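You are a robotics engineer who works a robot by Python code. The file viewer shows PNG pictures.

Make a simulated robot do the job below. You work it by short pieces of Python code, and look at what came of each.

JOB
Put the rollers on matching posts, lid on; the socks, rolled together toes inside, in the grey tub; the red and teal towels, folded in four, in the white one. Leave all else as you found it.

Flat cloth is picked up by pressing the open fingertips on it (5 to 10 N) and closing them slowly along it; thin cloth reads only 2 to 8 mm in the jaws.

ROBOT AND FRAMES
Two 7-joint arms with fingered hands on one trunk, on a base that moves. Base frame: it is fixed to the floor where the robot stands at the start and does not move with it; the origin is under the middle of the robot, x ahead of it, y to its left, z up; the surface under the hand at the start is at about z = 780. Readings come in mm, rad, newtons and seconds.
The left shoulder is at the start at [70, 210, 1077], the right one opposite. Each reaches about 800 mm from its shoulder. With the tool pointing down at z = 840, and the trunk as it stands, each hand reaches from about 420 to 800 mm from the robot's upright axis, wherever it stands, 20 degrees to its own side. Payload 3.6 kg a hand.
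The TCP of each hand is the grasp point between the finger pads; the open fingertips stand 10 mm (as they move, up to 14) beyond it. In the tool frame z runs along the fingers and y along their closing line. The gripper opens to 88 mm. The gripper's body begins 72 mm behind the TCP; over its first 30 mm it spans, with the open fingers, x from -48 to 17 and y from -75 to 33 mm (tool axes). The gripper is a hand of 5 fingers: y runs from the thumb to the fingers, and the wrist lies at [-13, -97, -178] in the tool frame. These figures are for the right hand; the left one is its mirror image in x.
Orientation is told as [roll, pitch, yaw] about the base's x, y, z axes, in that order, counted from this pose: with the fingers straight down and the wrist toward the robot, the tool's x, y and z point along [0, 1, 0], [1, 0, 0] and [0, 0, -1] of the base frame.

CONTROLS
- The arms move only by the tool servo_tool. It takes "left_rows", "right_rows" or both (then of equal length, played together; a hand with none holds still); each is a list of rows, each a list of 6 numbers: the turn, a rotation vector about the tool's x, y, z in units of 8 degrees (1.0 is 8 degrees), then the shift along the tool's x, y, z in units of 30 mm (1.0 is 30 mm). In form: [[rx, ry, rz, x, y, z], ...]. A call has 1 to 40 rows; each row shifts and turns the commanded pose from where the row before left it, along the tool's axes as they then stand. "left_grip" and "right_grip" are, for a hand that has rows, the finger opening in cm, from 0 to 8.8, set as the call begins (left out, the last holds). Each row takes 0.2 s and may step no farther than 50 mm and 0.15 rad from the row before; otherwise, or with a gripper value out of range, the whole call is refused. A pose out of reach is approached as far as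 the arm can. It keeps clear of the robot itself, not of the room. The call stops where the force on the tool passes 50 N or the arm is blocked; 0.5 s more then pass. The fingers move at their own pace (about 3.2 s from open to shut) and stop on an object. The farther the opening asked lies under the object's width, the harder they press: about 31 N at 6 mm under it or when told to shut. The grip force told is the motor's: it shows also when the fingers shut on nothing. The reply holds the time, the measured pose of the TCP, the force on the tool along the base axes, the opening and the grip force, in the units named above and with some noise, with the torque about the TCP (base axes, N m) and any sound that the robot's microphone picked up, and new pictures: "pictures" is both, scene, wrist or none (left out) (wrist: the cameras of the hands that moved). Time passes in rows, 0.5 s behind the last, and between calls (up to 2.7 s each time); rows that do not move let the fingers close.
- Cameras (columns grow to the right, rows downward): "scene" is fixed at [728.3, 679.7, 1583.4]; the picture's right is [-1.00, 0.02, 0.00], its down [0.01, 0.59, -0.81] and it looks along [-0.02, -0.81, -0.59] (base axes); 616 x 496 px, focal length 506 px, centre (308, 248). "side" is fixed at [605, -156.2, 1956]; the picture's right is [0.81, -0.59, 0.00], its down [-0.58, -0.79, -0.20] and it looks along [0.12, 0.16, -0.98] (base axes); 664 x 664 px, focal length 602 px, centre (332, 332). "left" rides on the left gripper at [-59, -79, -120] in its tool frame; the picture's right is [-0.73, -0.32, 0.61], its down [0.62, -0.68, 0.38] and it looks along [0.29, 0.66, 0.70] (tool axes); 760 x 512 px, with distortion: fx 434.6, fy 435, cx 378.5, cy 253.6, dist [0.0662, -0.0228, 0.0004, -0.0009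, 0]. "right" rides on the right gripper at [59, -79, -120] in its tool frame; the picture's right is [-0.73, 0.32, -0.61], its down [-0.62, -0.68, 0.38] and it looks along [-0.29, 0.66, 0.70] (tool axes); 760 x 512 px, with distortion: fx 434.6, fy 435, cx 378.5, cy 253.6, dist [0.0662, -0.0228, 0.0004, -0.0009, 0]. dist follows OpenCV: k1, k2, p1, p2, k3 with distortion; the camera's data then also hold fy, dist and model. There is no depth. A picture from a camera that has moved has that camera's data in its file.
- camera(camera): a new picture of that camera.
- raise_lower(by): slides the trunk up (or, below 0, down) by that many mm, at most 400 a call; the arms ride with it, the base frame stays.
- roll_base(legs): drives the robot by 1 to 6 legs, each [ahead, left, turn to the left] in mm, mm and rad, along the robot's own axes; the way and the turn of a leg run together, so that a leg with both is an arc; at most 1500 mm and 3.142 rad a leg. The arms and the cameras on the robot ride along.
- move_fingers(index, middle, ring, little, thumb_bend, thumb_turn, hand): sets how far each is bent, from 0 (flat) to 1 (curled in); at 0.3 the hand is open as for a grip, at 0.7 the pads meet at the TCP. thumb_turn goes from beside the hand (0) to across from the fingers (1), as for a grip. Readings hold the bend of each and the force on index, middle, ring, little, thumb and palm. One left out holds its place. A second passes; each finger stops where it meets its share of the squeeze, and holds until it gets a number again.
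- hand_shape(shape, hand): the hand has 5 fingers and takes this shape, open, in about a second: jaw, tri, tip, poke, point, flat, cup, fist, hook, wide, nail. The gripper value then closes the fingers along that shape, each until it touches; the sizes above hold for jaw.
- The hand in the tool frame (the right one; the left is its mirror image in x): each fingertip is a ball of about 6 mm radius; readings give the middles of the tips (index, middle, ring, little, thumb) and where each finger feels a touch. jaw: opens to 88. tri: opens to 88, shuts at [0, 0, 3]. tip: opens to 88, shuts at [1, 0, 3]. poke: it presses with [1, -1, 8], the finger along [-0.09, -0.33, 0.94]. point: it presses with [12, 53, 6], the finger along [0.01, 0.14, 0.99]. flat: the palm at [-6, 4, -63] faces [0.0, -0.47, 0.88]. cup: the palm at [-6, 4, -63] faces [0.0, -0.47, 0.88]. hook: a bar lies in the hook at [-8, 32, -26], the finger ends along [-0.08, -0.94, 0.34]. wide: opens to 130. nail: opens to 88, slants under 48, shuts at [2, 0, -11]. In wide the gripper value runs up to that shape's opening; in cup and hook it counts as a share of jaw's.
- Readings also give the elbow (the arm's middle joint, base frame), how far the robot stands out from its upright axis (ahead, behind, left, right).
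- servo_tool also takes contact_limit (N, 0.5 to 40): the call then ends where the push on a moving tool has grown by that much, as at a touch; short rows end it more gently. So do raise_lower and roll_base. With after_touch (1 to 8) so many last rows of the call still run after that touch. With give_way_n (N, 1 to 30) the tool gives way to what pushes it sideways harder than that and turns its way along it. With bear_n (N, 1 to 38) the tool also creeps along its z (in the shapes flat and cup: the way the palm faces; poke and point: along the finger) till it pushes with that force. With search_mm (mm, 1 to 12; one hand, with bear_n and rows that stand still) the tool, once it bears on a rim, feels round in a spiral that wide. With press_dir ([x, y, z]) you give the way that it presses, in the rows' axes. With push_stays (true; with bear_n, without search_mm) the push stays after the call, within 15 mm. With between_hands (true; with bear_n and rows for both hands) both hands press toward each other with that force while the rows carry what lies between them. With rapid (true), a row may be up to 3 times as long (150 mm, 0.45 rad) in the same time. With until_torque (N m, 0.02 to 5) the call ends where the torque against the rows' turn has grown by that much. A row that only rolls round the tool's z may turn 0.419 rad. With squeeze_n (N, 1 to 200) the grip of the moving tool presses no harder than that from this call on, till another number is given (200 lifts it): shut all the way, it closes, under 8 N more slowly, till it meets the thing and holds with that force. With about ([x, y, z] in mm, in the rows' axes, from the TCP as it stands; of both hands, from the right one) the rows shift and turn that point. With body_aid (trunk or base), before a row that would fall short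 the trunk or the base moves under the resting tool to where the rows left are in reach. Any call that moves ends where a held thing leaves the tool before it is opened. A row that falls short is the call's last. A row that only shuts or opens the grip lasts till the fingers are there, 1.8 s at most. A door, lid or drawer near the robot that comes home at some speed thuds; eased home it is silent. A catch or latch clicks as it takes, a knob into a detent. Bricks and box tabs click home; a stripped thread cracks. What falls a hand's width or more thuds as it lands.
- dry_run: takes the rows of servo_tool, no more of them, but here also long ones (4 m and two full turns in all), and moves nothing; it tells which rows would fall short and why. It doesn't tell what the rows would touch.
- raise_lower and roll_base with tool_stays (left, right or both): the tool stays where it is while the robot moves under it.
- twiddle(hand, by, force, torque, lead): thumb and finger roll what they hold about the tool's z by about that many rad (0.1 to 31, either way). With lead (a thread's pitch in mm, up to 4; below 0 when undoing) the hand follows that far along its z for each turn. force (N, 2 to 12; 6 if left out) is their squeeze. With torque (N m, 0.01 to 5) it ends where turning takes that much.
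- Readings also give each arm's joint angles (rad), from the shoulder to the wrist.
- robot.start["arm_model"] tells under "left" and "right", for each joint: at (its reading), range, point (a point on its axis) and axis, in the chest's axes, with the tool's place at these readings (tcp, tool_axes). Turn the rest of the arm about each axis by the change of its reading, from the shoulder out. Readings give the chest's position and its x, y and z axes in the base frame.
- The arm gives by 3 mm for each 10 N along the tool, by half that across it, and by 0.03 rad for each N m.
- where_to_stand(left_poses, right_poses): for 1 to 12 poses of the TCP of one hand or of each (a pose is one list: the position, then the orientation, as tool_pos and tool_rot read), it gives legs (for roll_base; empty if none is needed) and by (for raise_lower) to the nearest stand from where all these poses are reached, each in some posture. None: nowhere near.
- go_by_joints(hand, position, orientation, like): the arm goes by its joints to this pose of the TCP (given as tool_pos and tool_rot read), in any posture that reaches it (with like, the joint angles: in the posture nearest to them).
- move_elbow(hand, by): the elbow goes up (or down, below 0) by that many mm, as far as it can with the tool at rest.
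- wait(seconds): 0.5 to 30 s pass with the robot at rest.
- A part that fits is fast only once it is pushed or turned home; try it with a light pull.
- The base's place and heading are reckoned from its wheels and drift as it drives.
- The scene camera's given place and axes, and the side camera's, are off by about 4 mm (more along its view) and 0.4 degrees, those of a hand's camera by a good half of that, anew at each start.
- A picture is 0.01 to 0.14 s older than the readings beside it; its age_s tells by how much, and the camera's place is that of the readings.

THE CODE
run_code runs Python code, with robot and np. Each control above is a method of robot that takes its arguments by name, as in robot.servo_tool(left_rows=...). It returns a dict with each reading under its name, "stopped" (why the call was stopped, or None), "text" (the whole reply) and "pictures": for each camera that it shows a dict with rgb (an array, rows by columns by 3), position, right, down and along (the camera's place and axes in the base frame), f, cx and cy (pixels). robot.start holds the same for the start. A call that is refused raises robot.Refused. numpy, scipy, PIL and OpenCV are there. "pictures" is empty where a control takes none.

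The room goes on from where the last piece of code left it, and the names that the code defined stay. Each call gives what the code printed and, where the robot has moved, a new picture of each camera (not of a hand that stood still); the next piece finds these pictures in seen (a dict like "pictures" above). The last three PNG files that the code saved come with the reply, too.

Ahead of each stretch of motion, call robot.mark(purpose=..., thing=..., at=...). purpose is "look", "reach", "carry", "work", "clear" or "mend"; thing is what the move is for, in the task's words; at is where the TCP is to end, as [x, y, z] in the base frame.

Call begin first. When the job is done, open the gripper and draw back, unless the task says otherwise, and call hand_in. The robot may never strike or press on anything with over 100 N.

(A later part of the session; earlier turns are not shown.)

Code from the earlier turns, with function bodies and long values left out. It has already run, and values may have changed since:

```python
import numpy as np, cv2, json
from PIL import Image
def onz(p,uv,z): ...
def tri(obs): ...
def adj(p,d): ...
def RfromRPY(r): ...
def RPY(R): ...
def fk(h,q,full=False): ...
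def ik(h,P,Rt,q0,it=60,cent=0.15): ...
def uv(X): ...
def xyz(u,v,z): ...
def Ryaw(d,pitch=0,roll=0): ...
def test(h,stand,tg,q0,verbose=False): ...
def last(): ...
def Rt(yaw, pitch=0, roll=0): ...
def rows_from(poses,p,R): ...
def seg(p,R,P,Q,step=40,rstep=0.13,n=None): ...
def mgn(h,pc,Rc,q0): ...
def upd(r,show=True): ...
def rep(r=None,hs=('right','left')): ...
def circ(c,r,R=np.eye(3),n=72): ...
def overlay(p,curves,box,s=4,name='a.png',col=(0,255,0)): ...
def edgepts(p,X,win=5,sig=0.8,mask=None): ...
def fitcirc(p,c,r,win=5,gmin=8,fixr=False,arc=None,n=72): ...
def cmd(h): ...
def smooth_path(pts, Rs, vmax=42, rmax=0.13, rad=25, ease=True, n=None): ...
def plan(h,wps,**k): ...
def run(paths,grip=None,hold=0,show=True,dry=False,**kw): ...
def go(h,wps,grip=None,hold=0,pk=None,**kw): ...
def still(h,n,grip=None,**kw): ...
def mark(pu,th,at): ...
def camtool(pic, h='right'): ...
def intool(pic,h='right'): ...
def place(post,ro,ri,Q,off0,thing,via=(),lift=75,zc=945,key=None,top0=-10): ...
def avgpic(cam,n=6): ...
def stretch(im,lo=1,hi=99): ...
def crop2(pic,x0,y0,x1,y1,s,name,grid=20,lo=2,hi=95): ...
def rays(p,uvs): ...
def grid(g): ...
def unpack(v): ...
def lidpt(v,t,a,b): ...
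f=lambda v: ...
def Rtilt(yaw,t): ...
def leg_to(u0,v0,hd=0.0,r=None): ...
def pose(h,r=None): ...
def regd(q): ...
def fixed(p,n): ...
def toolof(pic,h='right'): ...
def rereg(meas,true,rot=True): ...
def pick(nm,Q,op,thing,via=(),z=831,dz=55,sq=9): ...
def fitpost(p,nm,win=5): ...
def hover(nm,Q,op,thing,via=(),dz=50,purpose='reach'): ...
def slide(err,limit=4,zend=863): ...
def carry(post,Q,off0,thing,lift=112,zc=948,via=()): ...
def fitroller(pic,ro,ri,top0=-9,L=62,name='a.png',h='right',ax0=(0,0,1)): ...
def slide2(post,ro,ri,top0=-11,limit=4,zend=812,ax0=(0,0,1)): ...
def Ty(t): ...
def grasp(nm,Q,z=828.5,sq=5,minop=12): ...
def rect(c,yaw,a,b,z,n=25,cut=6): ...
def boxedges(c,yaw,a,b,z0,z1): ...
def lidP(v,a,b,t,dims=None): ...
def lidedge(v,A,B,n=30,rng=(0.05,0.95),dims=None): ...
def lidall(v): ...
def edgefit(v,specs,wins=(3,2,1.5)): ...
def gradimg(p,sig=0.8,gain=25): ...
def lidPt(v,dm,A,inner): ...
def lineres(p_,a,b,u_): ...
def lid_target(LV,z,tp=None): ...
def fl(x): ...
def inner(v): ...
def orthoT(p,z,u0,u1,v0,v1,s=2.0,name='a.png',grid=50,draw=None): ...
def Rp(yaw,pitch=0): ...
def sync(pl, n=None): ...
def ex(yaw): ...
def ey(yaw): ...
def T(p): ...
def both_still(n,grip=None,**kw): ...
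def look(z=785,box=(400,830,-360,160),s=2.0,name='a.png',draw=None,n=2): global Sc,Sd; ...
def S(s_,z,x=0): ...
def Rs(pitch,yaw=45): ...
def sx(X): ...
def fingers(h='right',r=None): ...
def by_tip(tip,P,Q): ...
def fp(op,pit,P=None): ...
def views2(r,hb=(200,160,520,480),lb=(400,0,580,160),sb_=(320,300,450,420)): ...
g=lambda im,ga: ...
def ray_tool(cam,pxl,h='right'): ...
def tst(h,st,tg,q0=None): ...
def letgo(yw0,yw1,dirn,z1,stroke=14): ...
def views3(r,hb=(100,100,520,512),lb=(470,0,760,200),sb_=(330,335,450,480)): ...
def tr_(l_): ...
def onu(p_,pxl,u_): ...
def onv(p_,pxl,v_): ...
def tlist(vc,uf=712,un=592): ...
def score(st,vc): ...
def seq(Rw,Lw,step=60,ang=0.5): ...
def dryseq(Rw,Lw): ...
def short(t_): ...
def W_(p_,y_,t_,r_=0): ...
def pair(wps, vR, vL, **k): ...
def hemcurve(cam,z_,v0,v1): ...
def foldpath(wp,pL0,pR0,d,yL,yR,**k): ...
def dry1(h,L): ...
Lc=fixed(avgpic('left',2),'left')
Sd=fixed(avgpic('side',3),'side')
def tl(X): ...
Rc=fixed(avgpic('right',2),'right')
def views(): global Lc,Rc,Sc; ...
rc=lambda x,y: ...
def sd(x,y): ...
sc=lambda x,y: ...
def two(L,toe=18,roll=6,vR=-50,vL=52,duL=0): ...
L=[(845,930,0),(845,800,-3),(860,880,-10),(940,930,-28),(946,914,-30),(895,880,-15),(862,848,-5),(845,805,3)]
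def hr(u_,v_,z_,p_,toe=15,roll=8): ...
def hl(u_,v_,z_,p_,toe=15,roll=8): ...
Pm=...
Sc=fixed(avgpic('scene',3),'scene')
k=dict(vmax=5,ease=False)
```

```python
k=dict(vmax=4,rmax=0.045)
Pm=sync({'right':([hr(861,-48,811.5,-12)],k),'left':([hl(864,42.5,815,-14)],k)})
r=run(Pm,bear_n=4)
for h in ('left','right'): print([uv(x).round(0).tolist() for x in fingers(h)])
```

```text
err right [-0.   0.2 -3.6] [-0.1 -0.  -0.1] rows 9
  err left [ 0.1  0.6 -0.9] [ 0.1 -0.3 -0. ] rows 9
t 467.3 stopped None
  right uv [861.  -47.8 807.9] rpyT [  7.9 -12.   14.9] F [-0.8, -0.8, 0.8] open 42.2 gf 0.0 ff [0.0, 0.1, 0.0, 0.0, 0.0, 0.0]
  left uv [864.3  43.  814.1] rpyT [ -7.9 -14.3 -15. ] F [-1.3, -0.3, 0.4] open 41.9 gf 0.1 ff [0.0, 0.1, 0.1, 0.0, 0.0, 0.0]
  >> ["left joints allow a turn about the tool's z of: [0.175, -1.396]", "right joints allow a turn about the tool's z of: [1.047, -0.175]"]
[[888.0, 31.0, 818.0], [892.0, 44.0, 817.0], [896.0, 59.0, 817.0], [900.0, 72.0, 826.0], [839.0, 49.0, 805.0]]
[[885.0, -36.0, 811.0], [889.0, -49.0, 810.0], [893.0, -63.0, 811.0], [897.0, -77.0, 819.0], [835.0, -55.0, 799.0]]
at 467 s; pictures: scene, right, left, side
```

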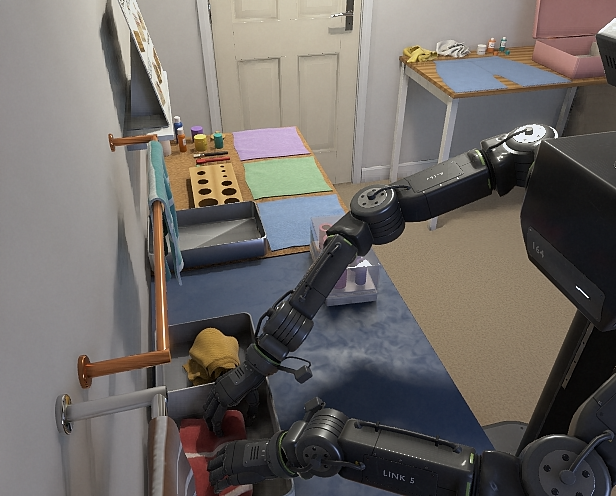

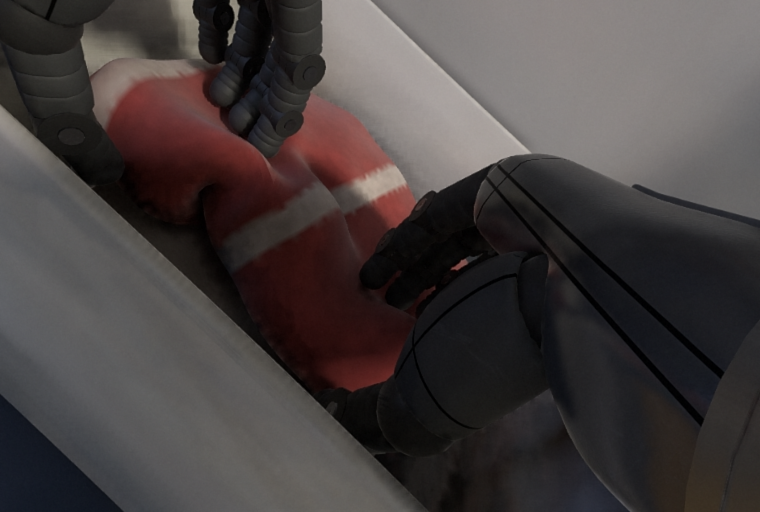

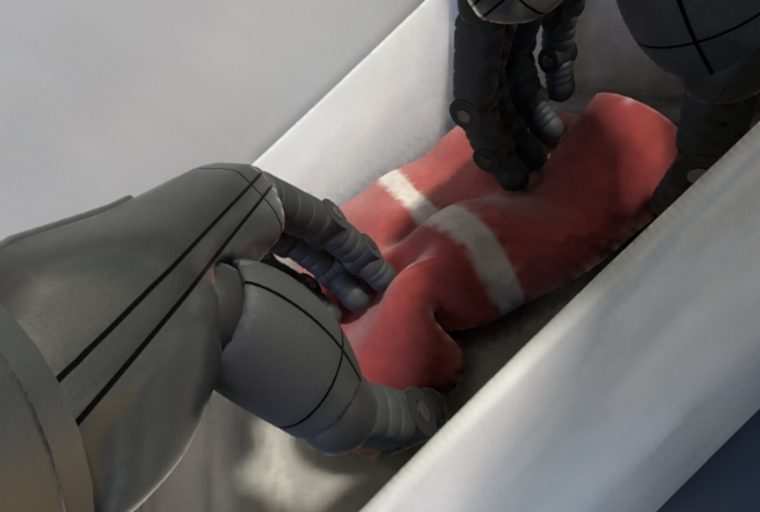

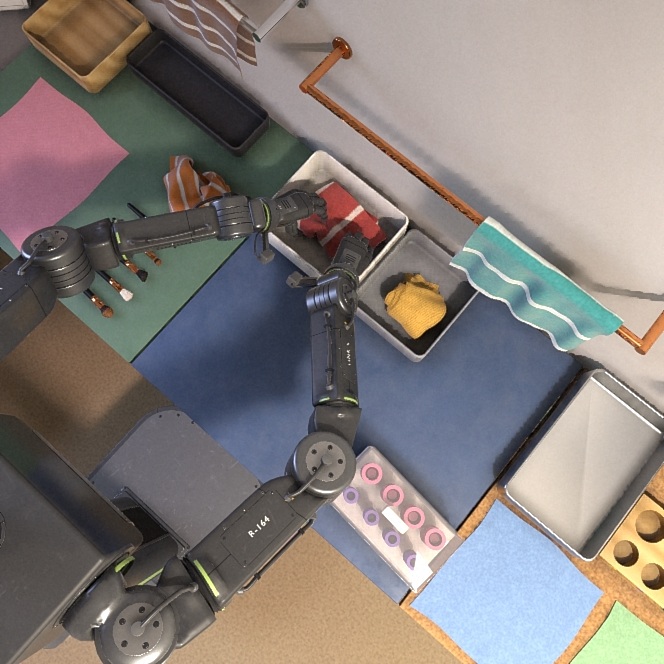

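```python
r=both_still(5,bear_n=4)
for h in ('left','right'): print([uv(x).round(0).tolist() for x in fingers(h)])
r=both_still(9,grip=0,squeeze_n=7.5,bear_n=3)
for h in ('left','right'): print([uv(x).round(0).tolist() for x in fingers(h)])
```

```text
err left [ 0.5 -0.7 -3.1] [0. 0. 0.] rows 5
  err right [-0.   0.1 -2. ] [ 0.1 -0.1  0.1] rows 5
t 468.7 stopped None
  left uv [864.6  42.3 811. ] rpyT [ -7.9 -14.3 -15. ] F [-1.4, 0.0, 1.7] open 41.6 gf 0.1 ff [0.0, 0.1, 0.0, 0.0, 0.0, 0.1]
  right uv [861.  -47.7 805.9] rpyT [  7.9 -12.1  14.9] F [-0.3, -0.6, 1.6] open 41.9 gf 0.1 ff [0.0, 0.0, 0.0, 0.0, 0.0, 0.1]
  >> ["left joints allow a turn about the tool's z of: [0.175, -1.396]", "right joints allow a turn about the tool's z of: [1.047, -0.175]"]
[[889.0, 31.0, 815.0], [894.0, 44.0, 813.0], [897.0, 58.0, 814.0], [900.0, 71.0, 823.0], [839.0, 48.0, 801.0]]
[[885.0, -36.0, 808.0], [889.0, -49.0, 808.0], [893.0, -63.0, 809.0], [897.0, -77.0, 817.0], [835.0, -55.0, 797.0]]
  err left [ 0.3 -0.4  2. ] [-0.  -0.1 -0.1] rows 9
  err right [-0.   0.5  1.6] [0. 0. 0.] rows 9
t 472.9 stopped None
  left uv [864.8  41.8 813. ] rpyT [ -7.9 -14.4 -15.2] F [-0.1, -1.0, 3.0] open 5.0 gf 7.5 ff [0.1, 0.1, 0.1, 0.1, 0.0, 0.0]
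  right uv [861.2 -47.2 807.5] rpyT [  7.9 -12.1  14.9] F [-0.9, 0.4, 3.0] open 7.6 gf 7.8 ff [0.0, 0.0, 0.0, 0.0, 0.1, 0.1]
  >> ["left joints allow a turn about the tool's z of: [0.175, -1.396]", "right joints allow a turn about the tool's z of: [1.047, -0.175]"]
[[870.0, 35.0, 812.0], [873.0, 48.0, 810.0], [873.0, 64.0, 809.0], [873.0, 78.0, 818.0], [851.0, 44.0, 806.0]]
[[872.0, -38.0, 806.0], [871.0, -54.0, 804.0], [872.0, -68.0, 806.0], [875.0, -82.0, 814.0], [850.0, -49.0, 802.0]]
at 473 s; pictures: scene, right, left, side
```

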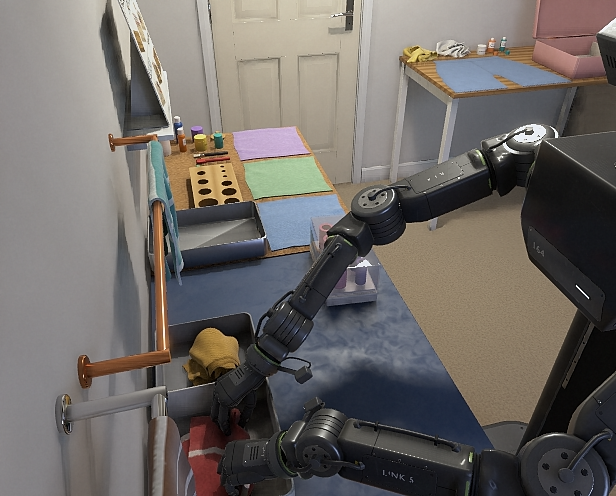

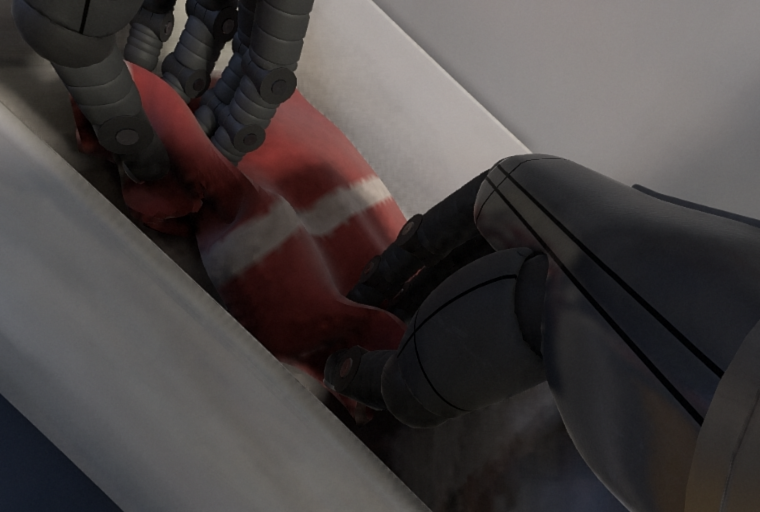

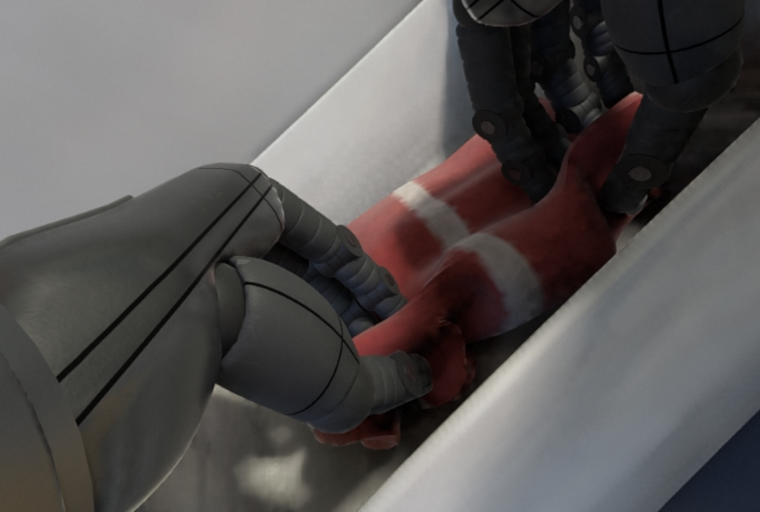

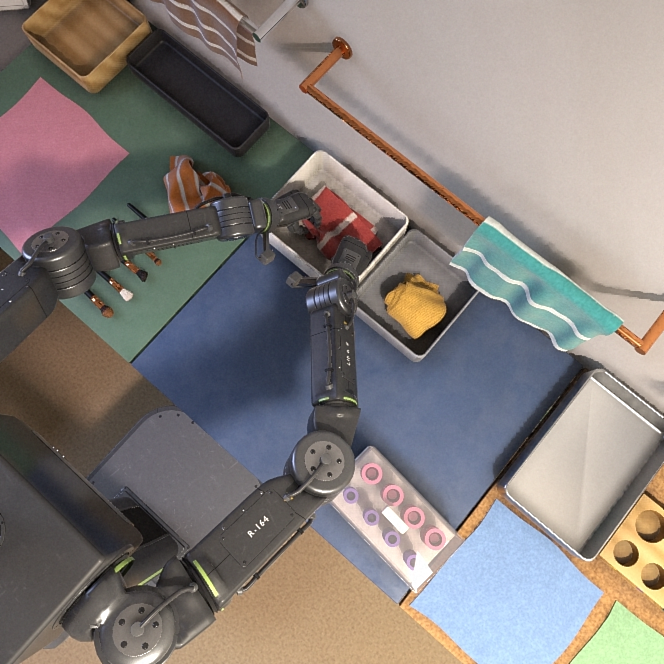

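```python
mark('mend','red towel (hang flat)',T((900,-53,950)))
k=dict(vmax=12,rad=20)
Pm=sync({'right':([hr(861,-47.5,822,-12),hr(880,-52,885,-12),hr(895,-53,955,-12)],k),'left':([hl(865,42,827,-14),hl(882,50,887,-13),hl(895,55,955,-12)],k)})
print(short(run(dict(Pm),dry=True)))
r=run(Pm)
look(800,(760,1020,-140,160),3,'a.png');
Sc=fixed(avgpic('scene',3),'scene')
Image.fromarray(np.clip(Sc['rgb'][300:496,130:360],0,255).astype(np.uint8)).resize((1150,980),Image.BICUBIC).save('b.png')
```

```text
every row is in reach
  err right [-0.2  1.  -1.7] [ 0.   0.  -0.1] rows 14
  err left [ 0.5 -1.6 -1.7] [ 0.1  0.  -0. ] rows 14
t 476.7 stopped None
  right uv [895.1 -51.9 953.3] rpyT [  8.  -12.   14.9] F [-1.5, 4.0, -0.5] open 7.3 gf 7.3 ff [0.0, 0.1, 0.0, 0.0, 0.1, 0.0]
  left uv [895.1  53.3 953.3] rpyT [ -7.9 -12.  -15. ] F [0.5, -4.1, -0.5] open 5.0 gf 7.4 ff [0.1, 0.0, 0.0, 0.0, 0.0, 0.0]
  >> ["left joints allow a turn about the tool's z of: [0.698, -1.222]", "right joints allow a turn about the tool's z of: [1.047, -0.524]"]
at 478 s; pictures: scene, right, left, side, a.png, b.png
```

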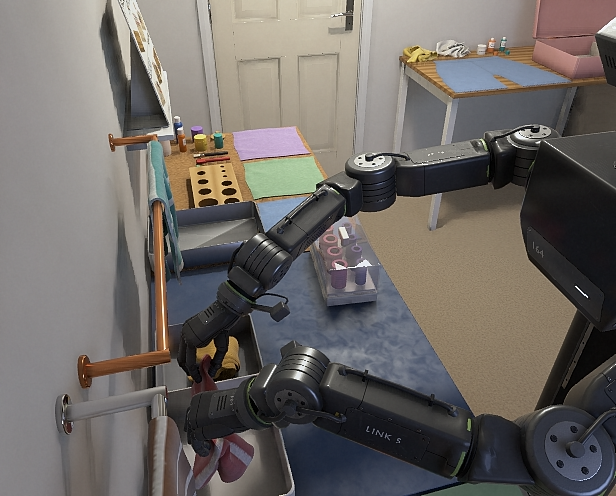

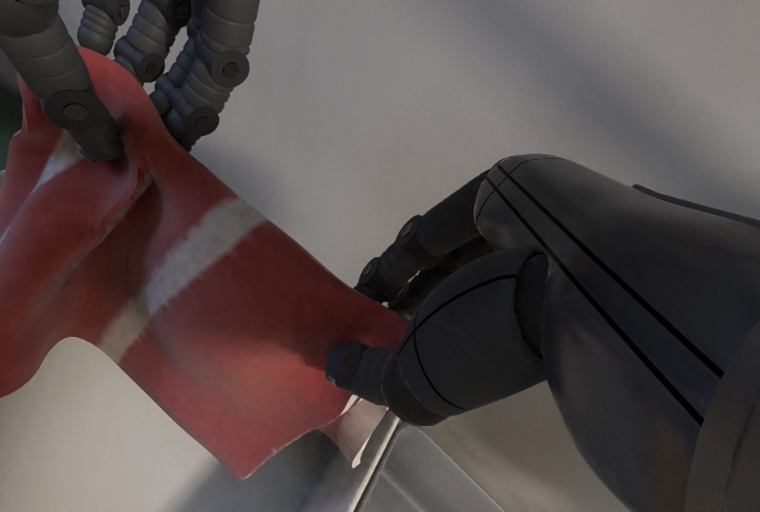

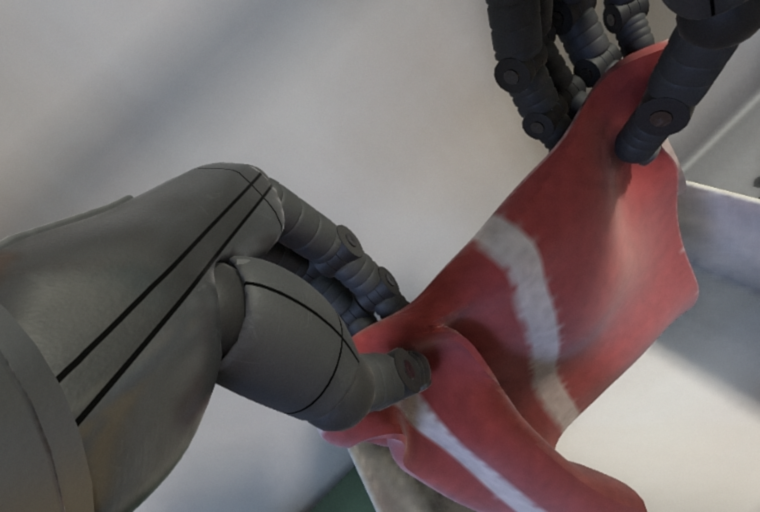

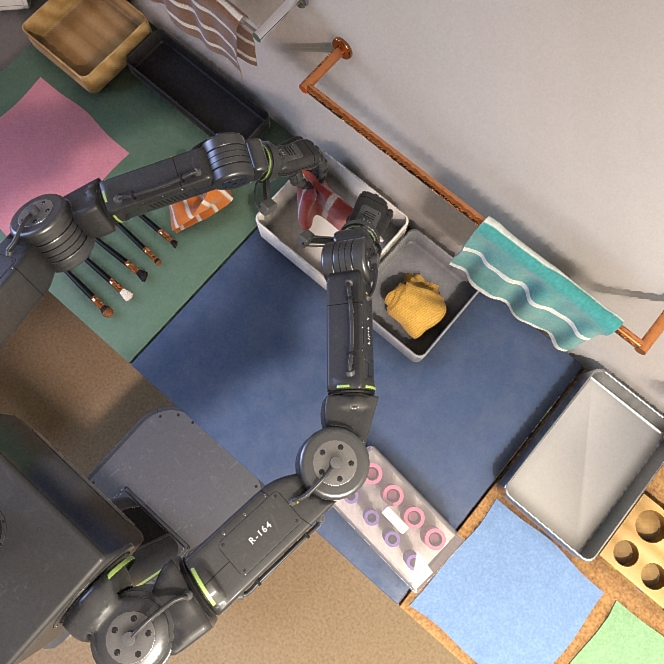

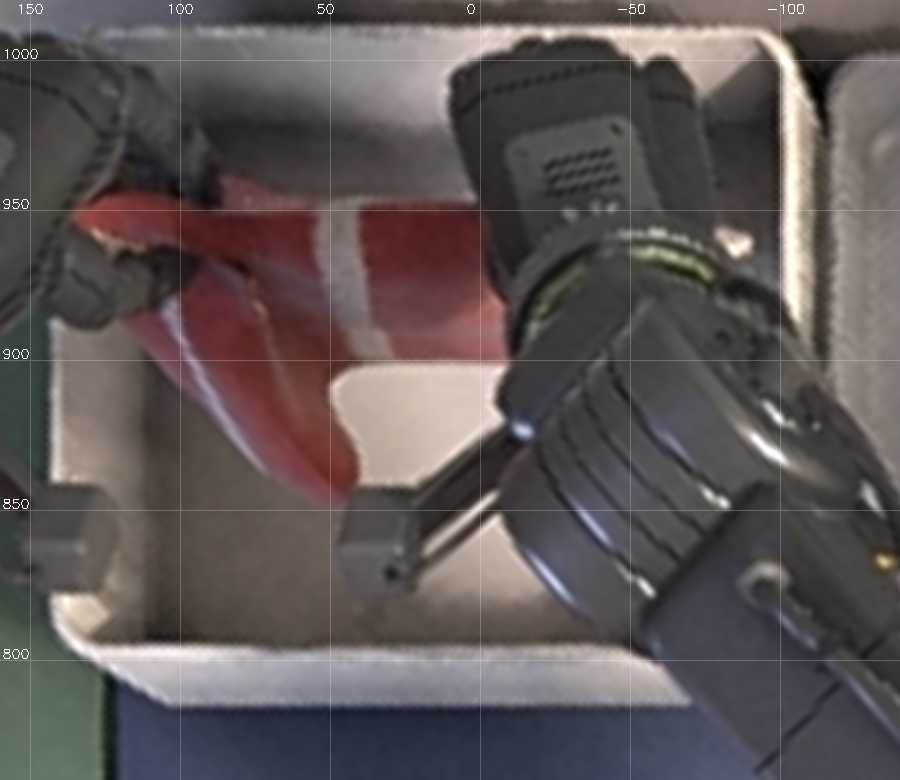

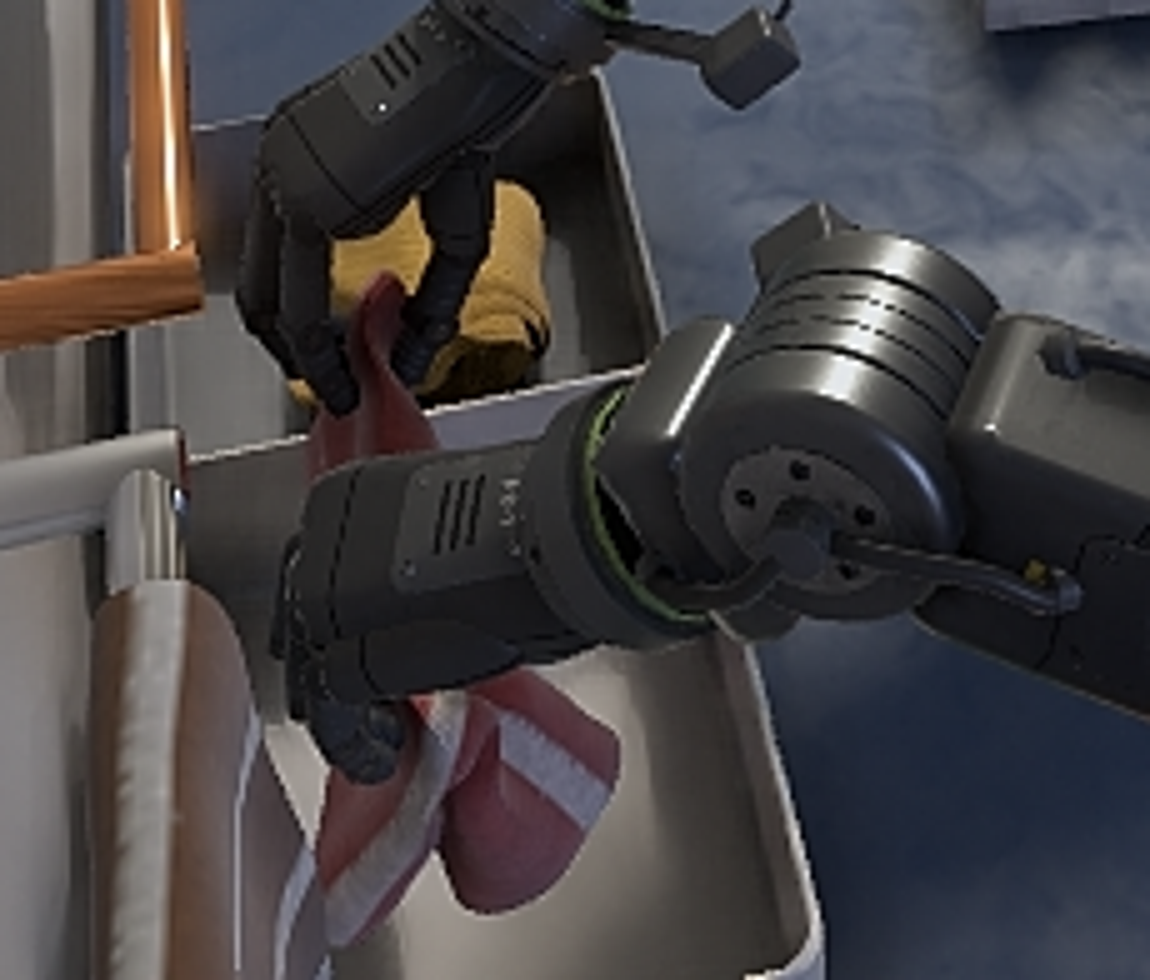

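```python
mark('carry','red towel',T((950,25,940)))
k=dict(vmax=12,rmax=0.08,rad=20)
Pm=sync({'right':([hr(948,-25,950,-40)],k),'left':([hl(948,76,932,-42)],k)})
print(short(run(dict(Pm),dry=True)))
r=run(Pm)
look(800,(760,1020,-140,160),3,'a.png');
Sc=fixed(avgpic('scene',3),'scene')
Image.fromarray(np.clip(Sc['rgb'][300:496,130:360],0,255).astype(np.uint8)).resize((1150,980),Image.BICUBIC).save('b.png')
```

```text
every row is in reach
  err right [ 0.4  0.4 -2.3] [-0.1  0.2 -0.3] rows 8
  err left [ 0.4  1.4 -1.8] [-0.   0.4 -0. ] rows 8
t 480.1 stopped None
  right uv [948.5 -24.7 947.7] rpyT [  8.  -39.8  14.6] F [-1.6, 0.4, 0.4] open 7.3 gf 7.1 ff [0.0, 0.0, 0.1, 0.0, 0.0, 0.0]
  left uv [948.8  77.2 930.2] rpyT [ -8.  -41.6 -15. ] F [-0.9, -1.6, -0.3] open 5.0 gf 7.9 ff [0.1, 0.1, 0.0, 0.0, 0.0, 0.1]
  >> ["left joints allow a turn about the tool's z of: [0.0, -1.745]", "right joints allow a turn about the tool's z of: [1.047, -0.524]"]
at 480 s; pictures: scene, right, left, side, a.png, b.png
```

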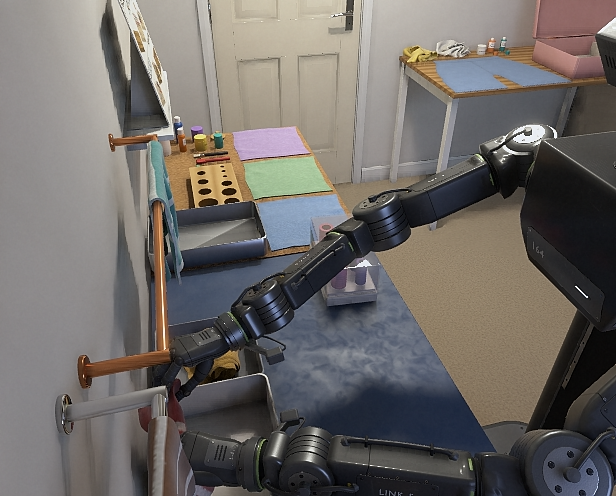

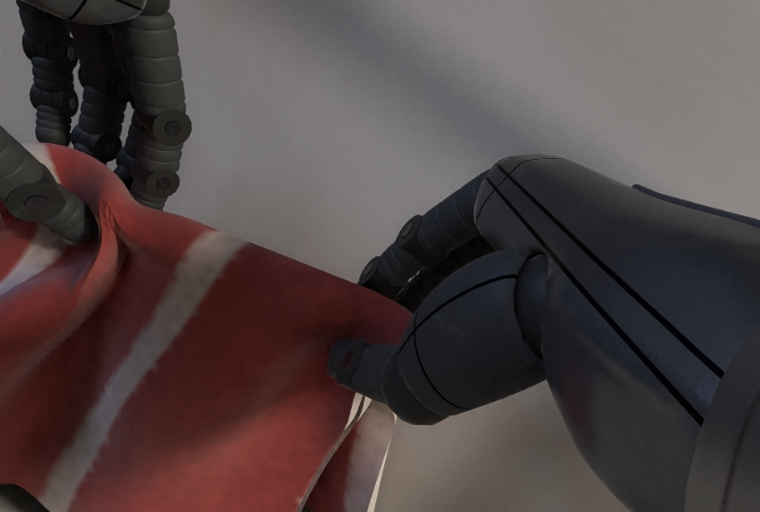

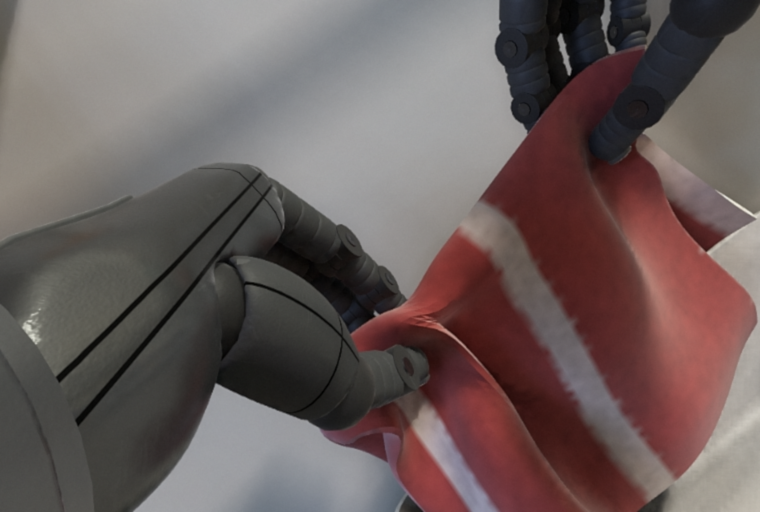

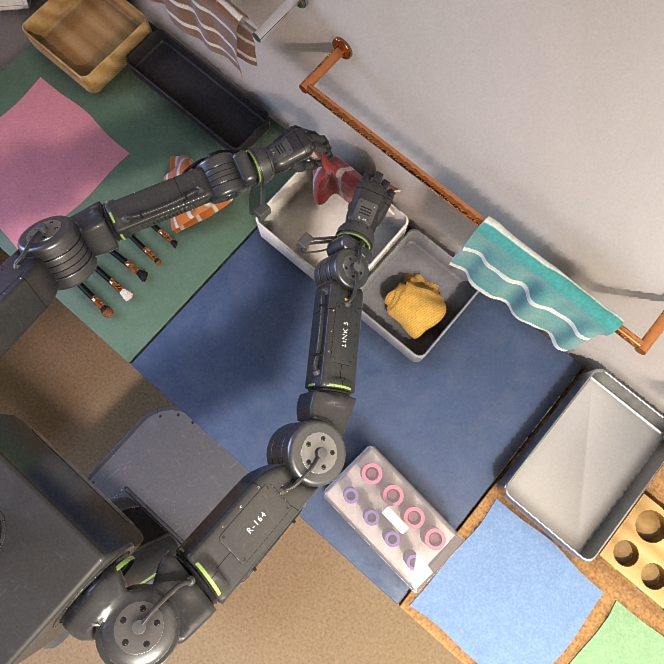

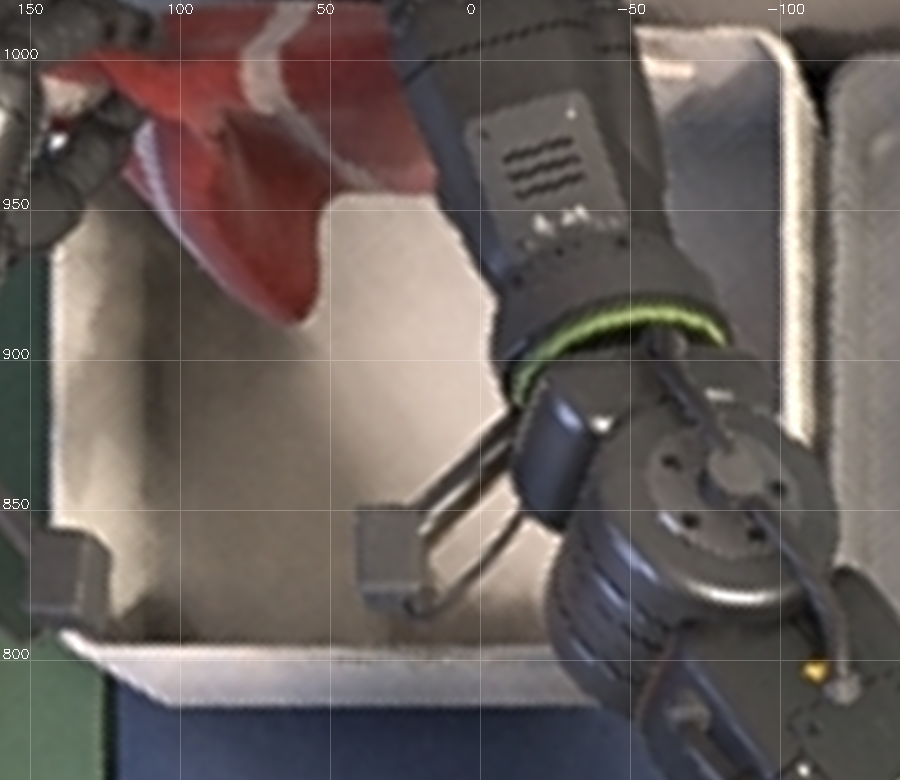

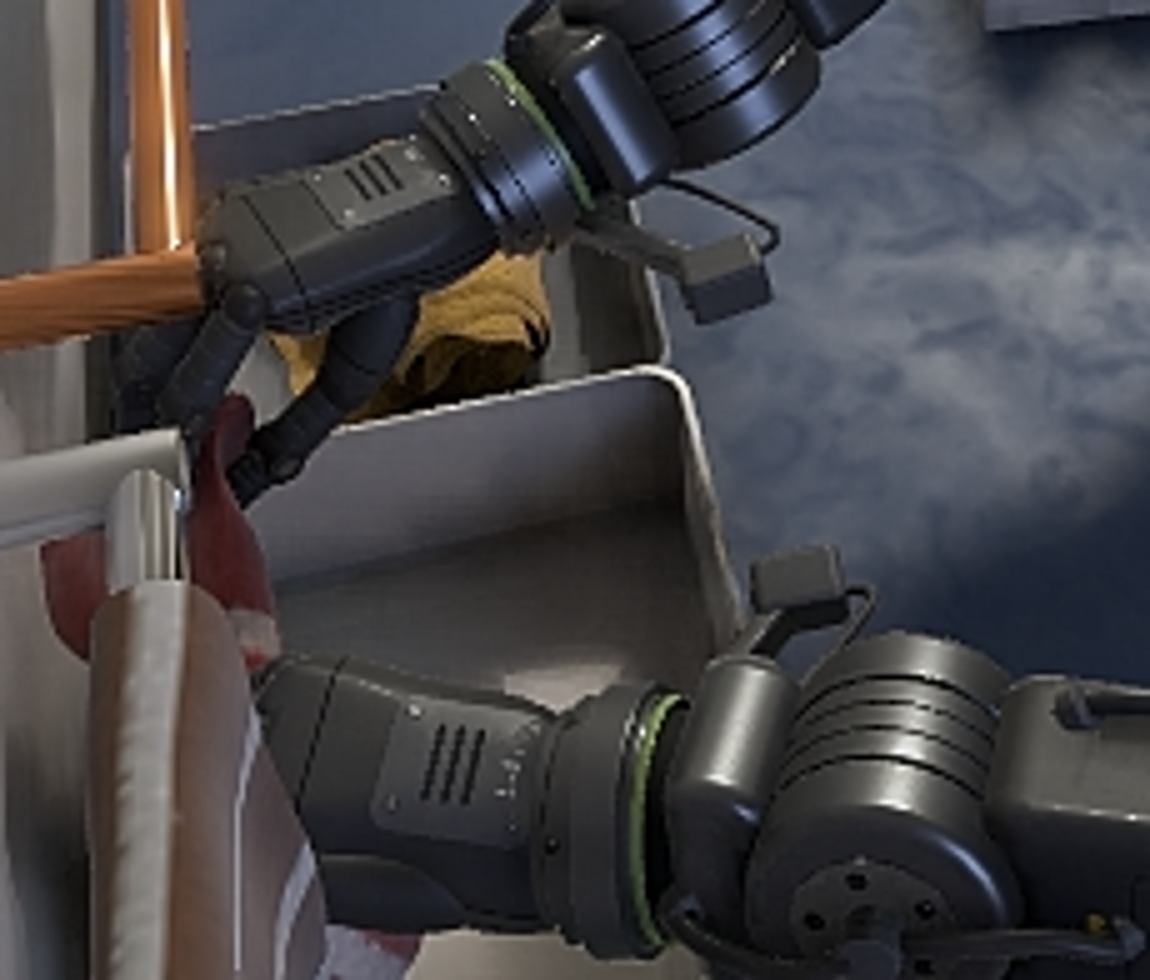

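```python
Lc=fixed(avgpic('left',1),'left'); Rc=fixed(avgpic('right',1),'right')
for nm,l_ in [('stripe bottom L/R',[(Lc,(662,492)),(Rc,(55,503))]),('stripe bottom L/S',[(Lc,(662,492)),(Sd,sd(365,192))])]:
    X,e=tr_(l_); print(nm,X,e)
for z_ in (800,815,830,845): print(z_,uv(onz(Lc,(757,315),z_)).round(0),uv(onz(Sd,sd(295,323),z_)).round(0),uv(onz(Rc,(40,488),z_)).round(0))
crop2(Sd,270,120,420,260,7,'a.png')
```

```text
stripe bottom L/R [949.2  31.  817.8] [[-4.7, -3.8], [-3.9, 4.8]]
stripe bottom L/S [948.5  32.  817.7] [[-5.2, -1.1], [0.1, 0.8]]
800 [1007.  -84.  800.] [912.  62. 800.] [967.  46. 800.]
815 [989. -70. 815.] [908.  57. 815.] [955.  41. 815.]
830 [971. -56. 830.] [903.  53. 830.] [942.  36. 830.]
845 [952. -42. 845.] [898.  48. 845.] [929.  31. 845.]
at 480 s; pictures: a.png
```

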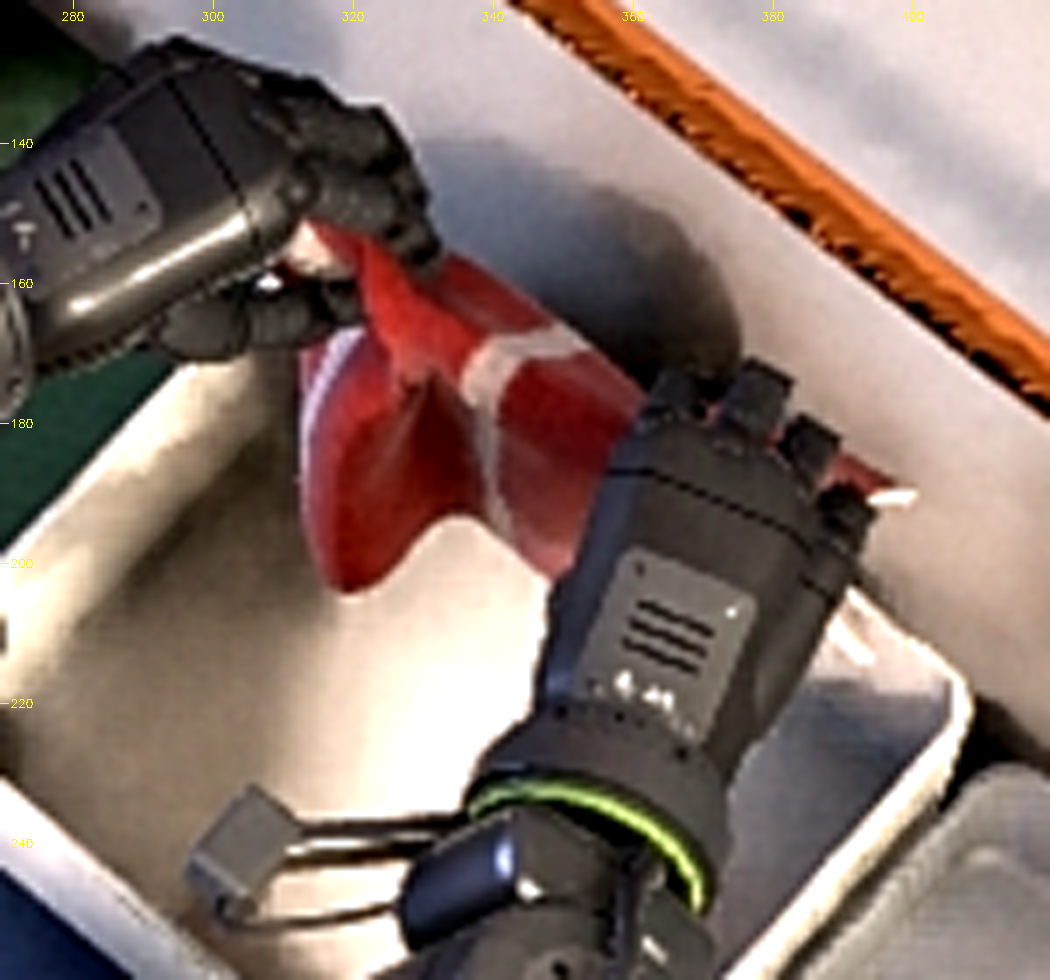

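```python
mark('carry','red towel',T((915,3,903)))
k=dict(vmax=9,rmax=0.06,rad=8)
Pm=sync({'right':([hr(948,-4,942,-38),hr(947,-3,927,-38),hr(918,-44,919,-28)],k),'left':([hl(948,93,912,-40),hl(946,93,896,-40),hl(915,52,890,-28)],k)})
print(short(run(dict(Pm),dry=True)))
r=run(Pm,contact_limit=10)
look(800,(760,1020,-140,160),3,'a.png');
Sc=fixed(avgpic('scene',3),'scene')
Image.fromarray(np.clip(Sc['rgb'][300:496,130:360],0,255).astype(np.uint8)).resize((1150,980),Image.BICUBIC).save('b.png')
```

```text
every row is in reach
  err right [ 0.4  0.  -2.2] [-0.2 -0.1 -0.2] rows 12
  err left [ 0.6  0.9 -1.9] [0.1 0.1 0.2] rows 12
t 484.7 stopped None
  right uv [918.4 -44.  916.8] rpyT [  7.8 -28.   14.9] F [-1.0, 1.3, -0.5] open 6.9 gf 7.8 ff [0.0, 0.1, 0.0, 0.0, 0.0, 0.0]
  left uv [915.8  52.8 888.1] rpyT [ -7.9 -27.9 -14.9] F [-0.6, -0.8, 0.8] open 5.0 gf 7.3 ff [0.0, 0.1, 0.1, 0.0, 0.0, 0.0]
  >> ["left joints allow a turn about the tool's z of: [0.0, -1.571]", "right joints allow a turn about the tool's z of: [1.222, -0.175]"]
at 485 s; pictures: scene, right, left, side, a.png, b.png
```

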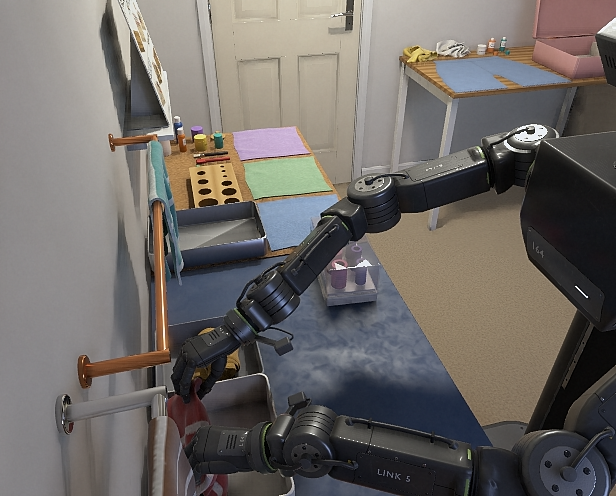

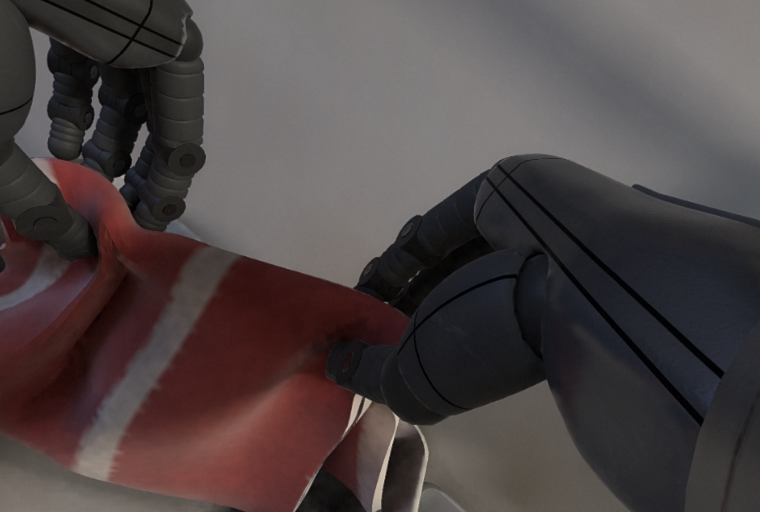

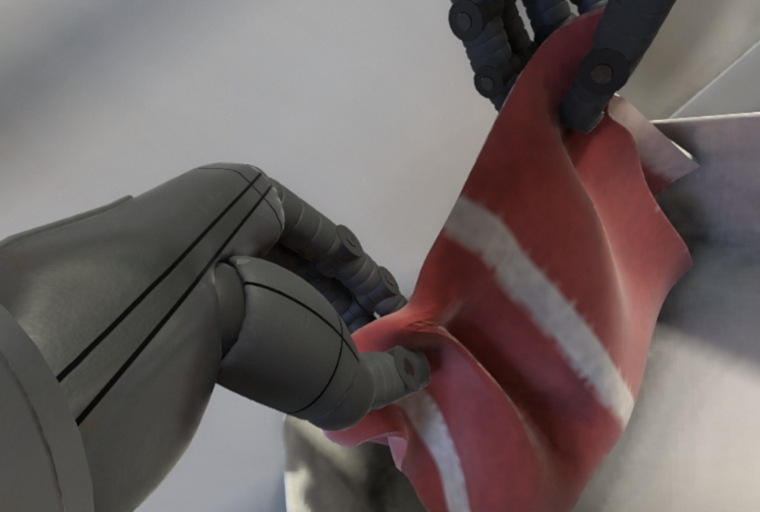

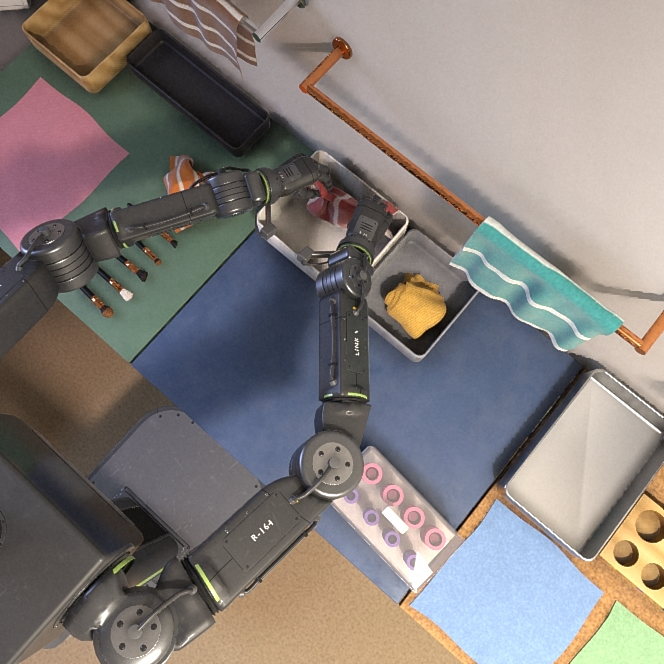

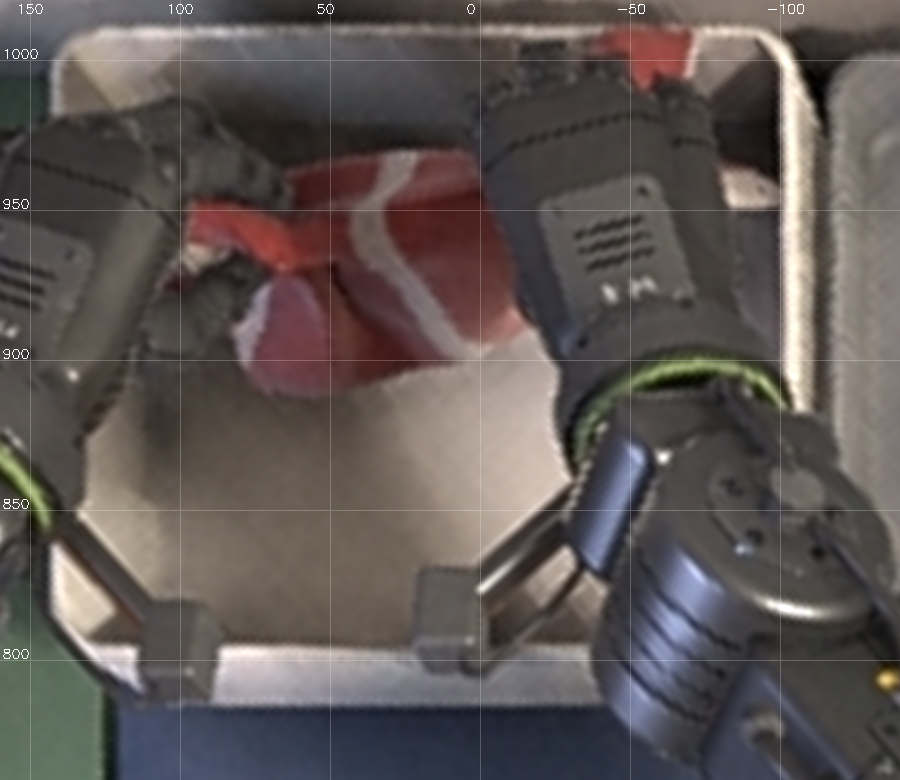

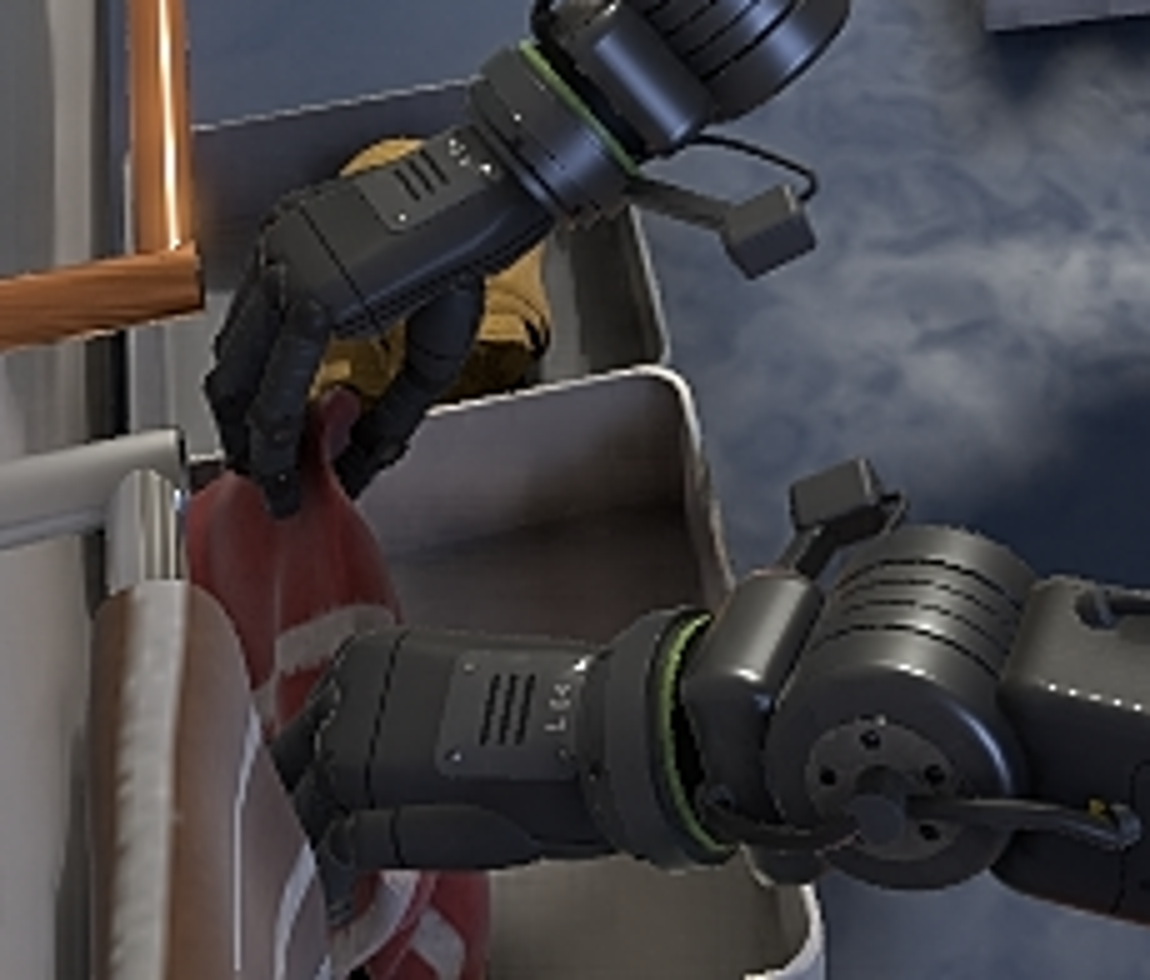

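```python
mark('carry','red towel',T((838,3,806)))
k=dict(vmax=10,rmax=0.07,rad=12)
Pm=sync({'right':([hr(890,-50,888,-18),hr(848,-49,856,0),hr(829,-48,832,10),hr(836,-48,812,7)],k),'left':([hl(888,50,876,-18),hl(848,52,853,0),hl(829,53,832,10),hl(836,53,812,7)],k)})
print(short(run(dict(Pm),dry=True)))
r=run(Pm,contact_limit=5)
look(800,(760,1020,-140,160),3,'a.png');
Sc=fixed(avgpic('scene',3),'scene')
Image.fromarray(np.clip(Sc['rgb'][300:496,130:360],0,255).astype(np.uint8)).resize((1150,980),Image.BICUBIC).save('b.png')
```

```text
every row is in reach
  err right [-0.2  0.2 -0. ] [-0.1  0.2 -0.1] rows 16
  err left [-0.5  0.2  1.4] [0.2 0.4 0.1] rows 16
t 491.5 stopped stopped in row 16 (left hand): the force on the tool changed by as much as was asked; the commanded pose now lies on the row's line, as far along as the tool got
  right uv [835.9 -47.8 812. ] rpyT [ 8.   7.2 14.9] F [-1.0, 1.9, 2.3] open 6.6 gf 7.5 ff [0.0, 0.0, 0.1, 0.0, 0.1, 0.1]
  left uv [835.6  53.3 813.4] rpyT [ -7.8   7.4 -14.9] F [-1.3, -1.8, 3.6] open 4.6 gf 7.8 ff [0.1, 0.0, 0.0, 0.0, 0.1, 0.0]
  >> ["left joints allow a turn about the tool's z of: [0.524, -1.047]", "right joints allow a turn about the tool's z of: [0.698, -0.349]", "stopped in row 16 (left hand): the force on the tool changed by as much as was asked; the commanded pose now lies on the row's line, as far along as the tool got"]
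at 492 s; pictures: scene, right, left, side, a.png, b.png
```

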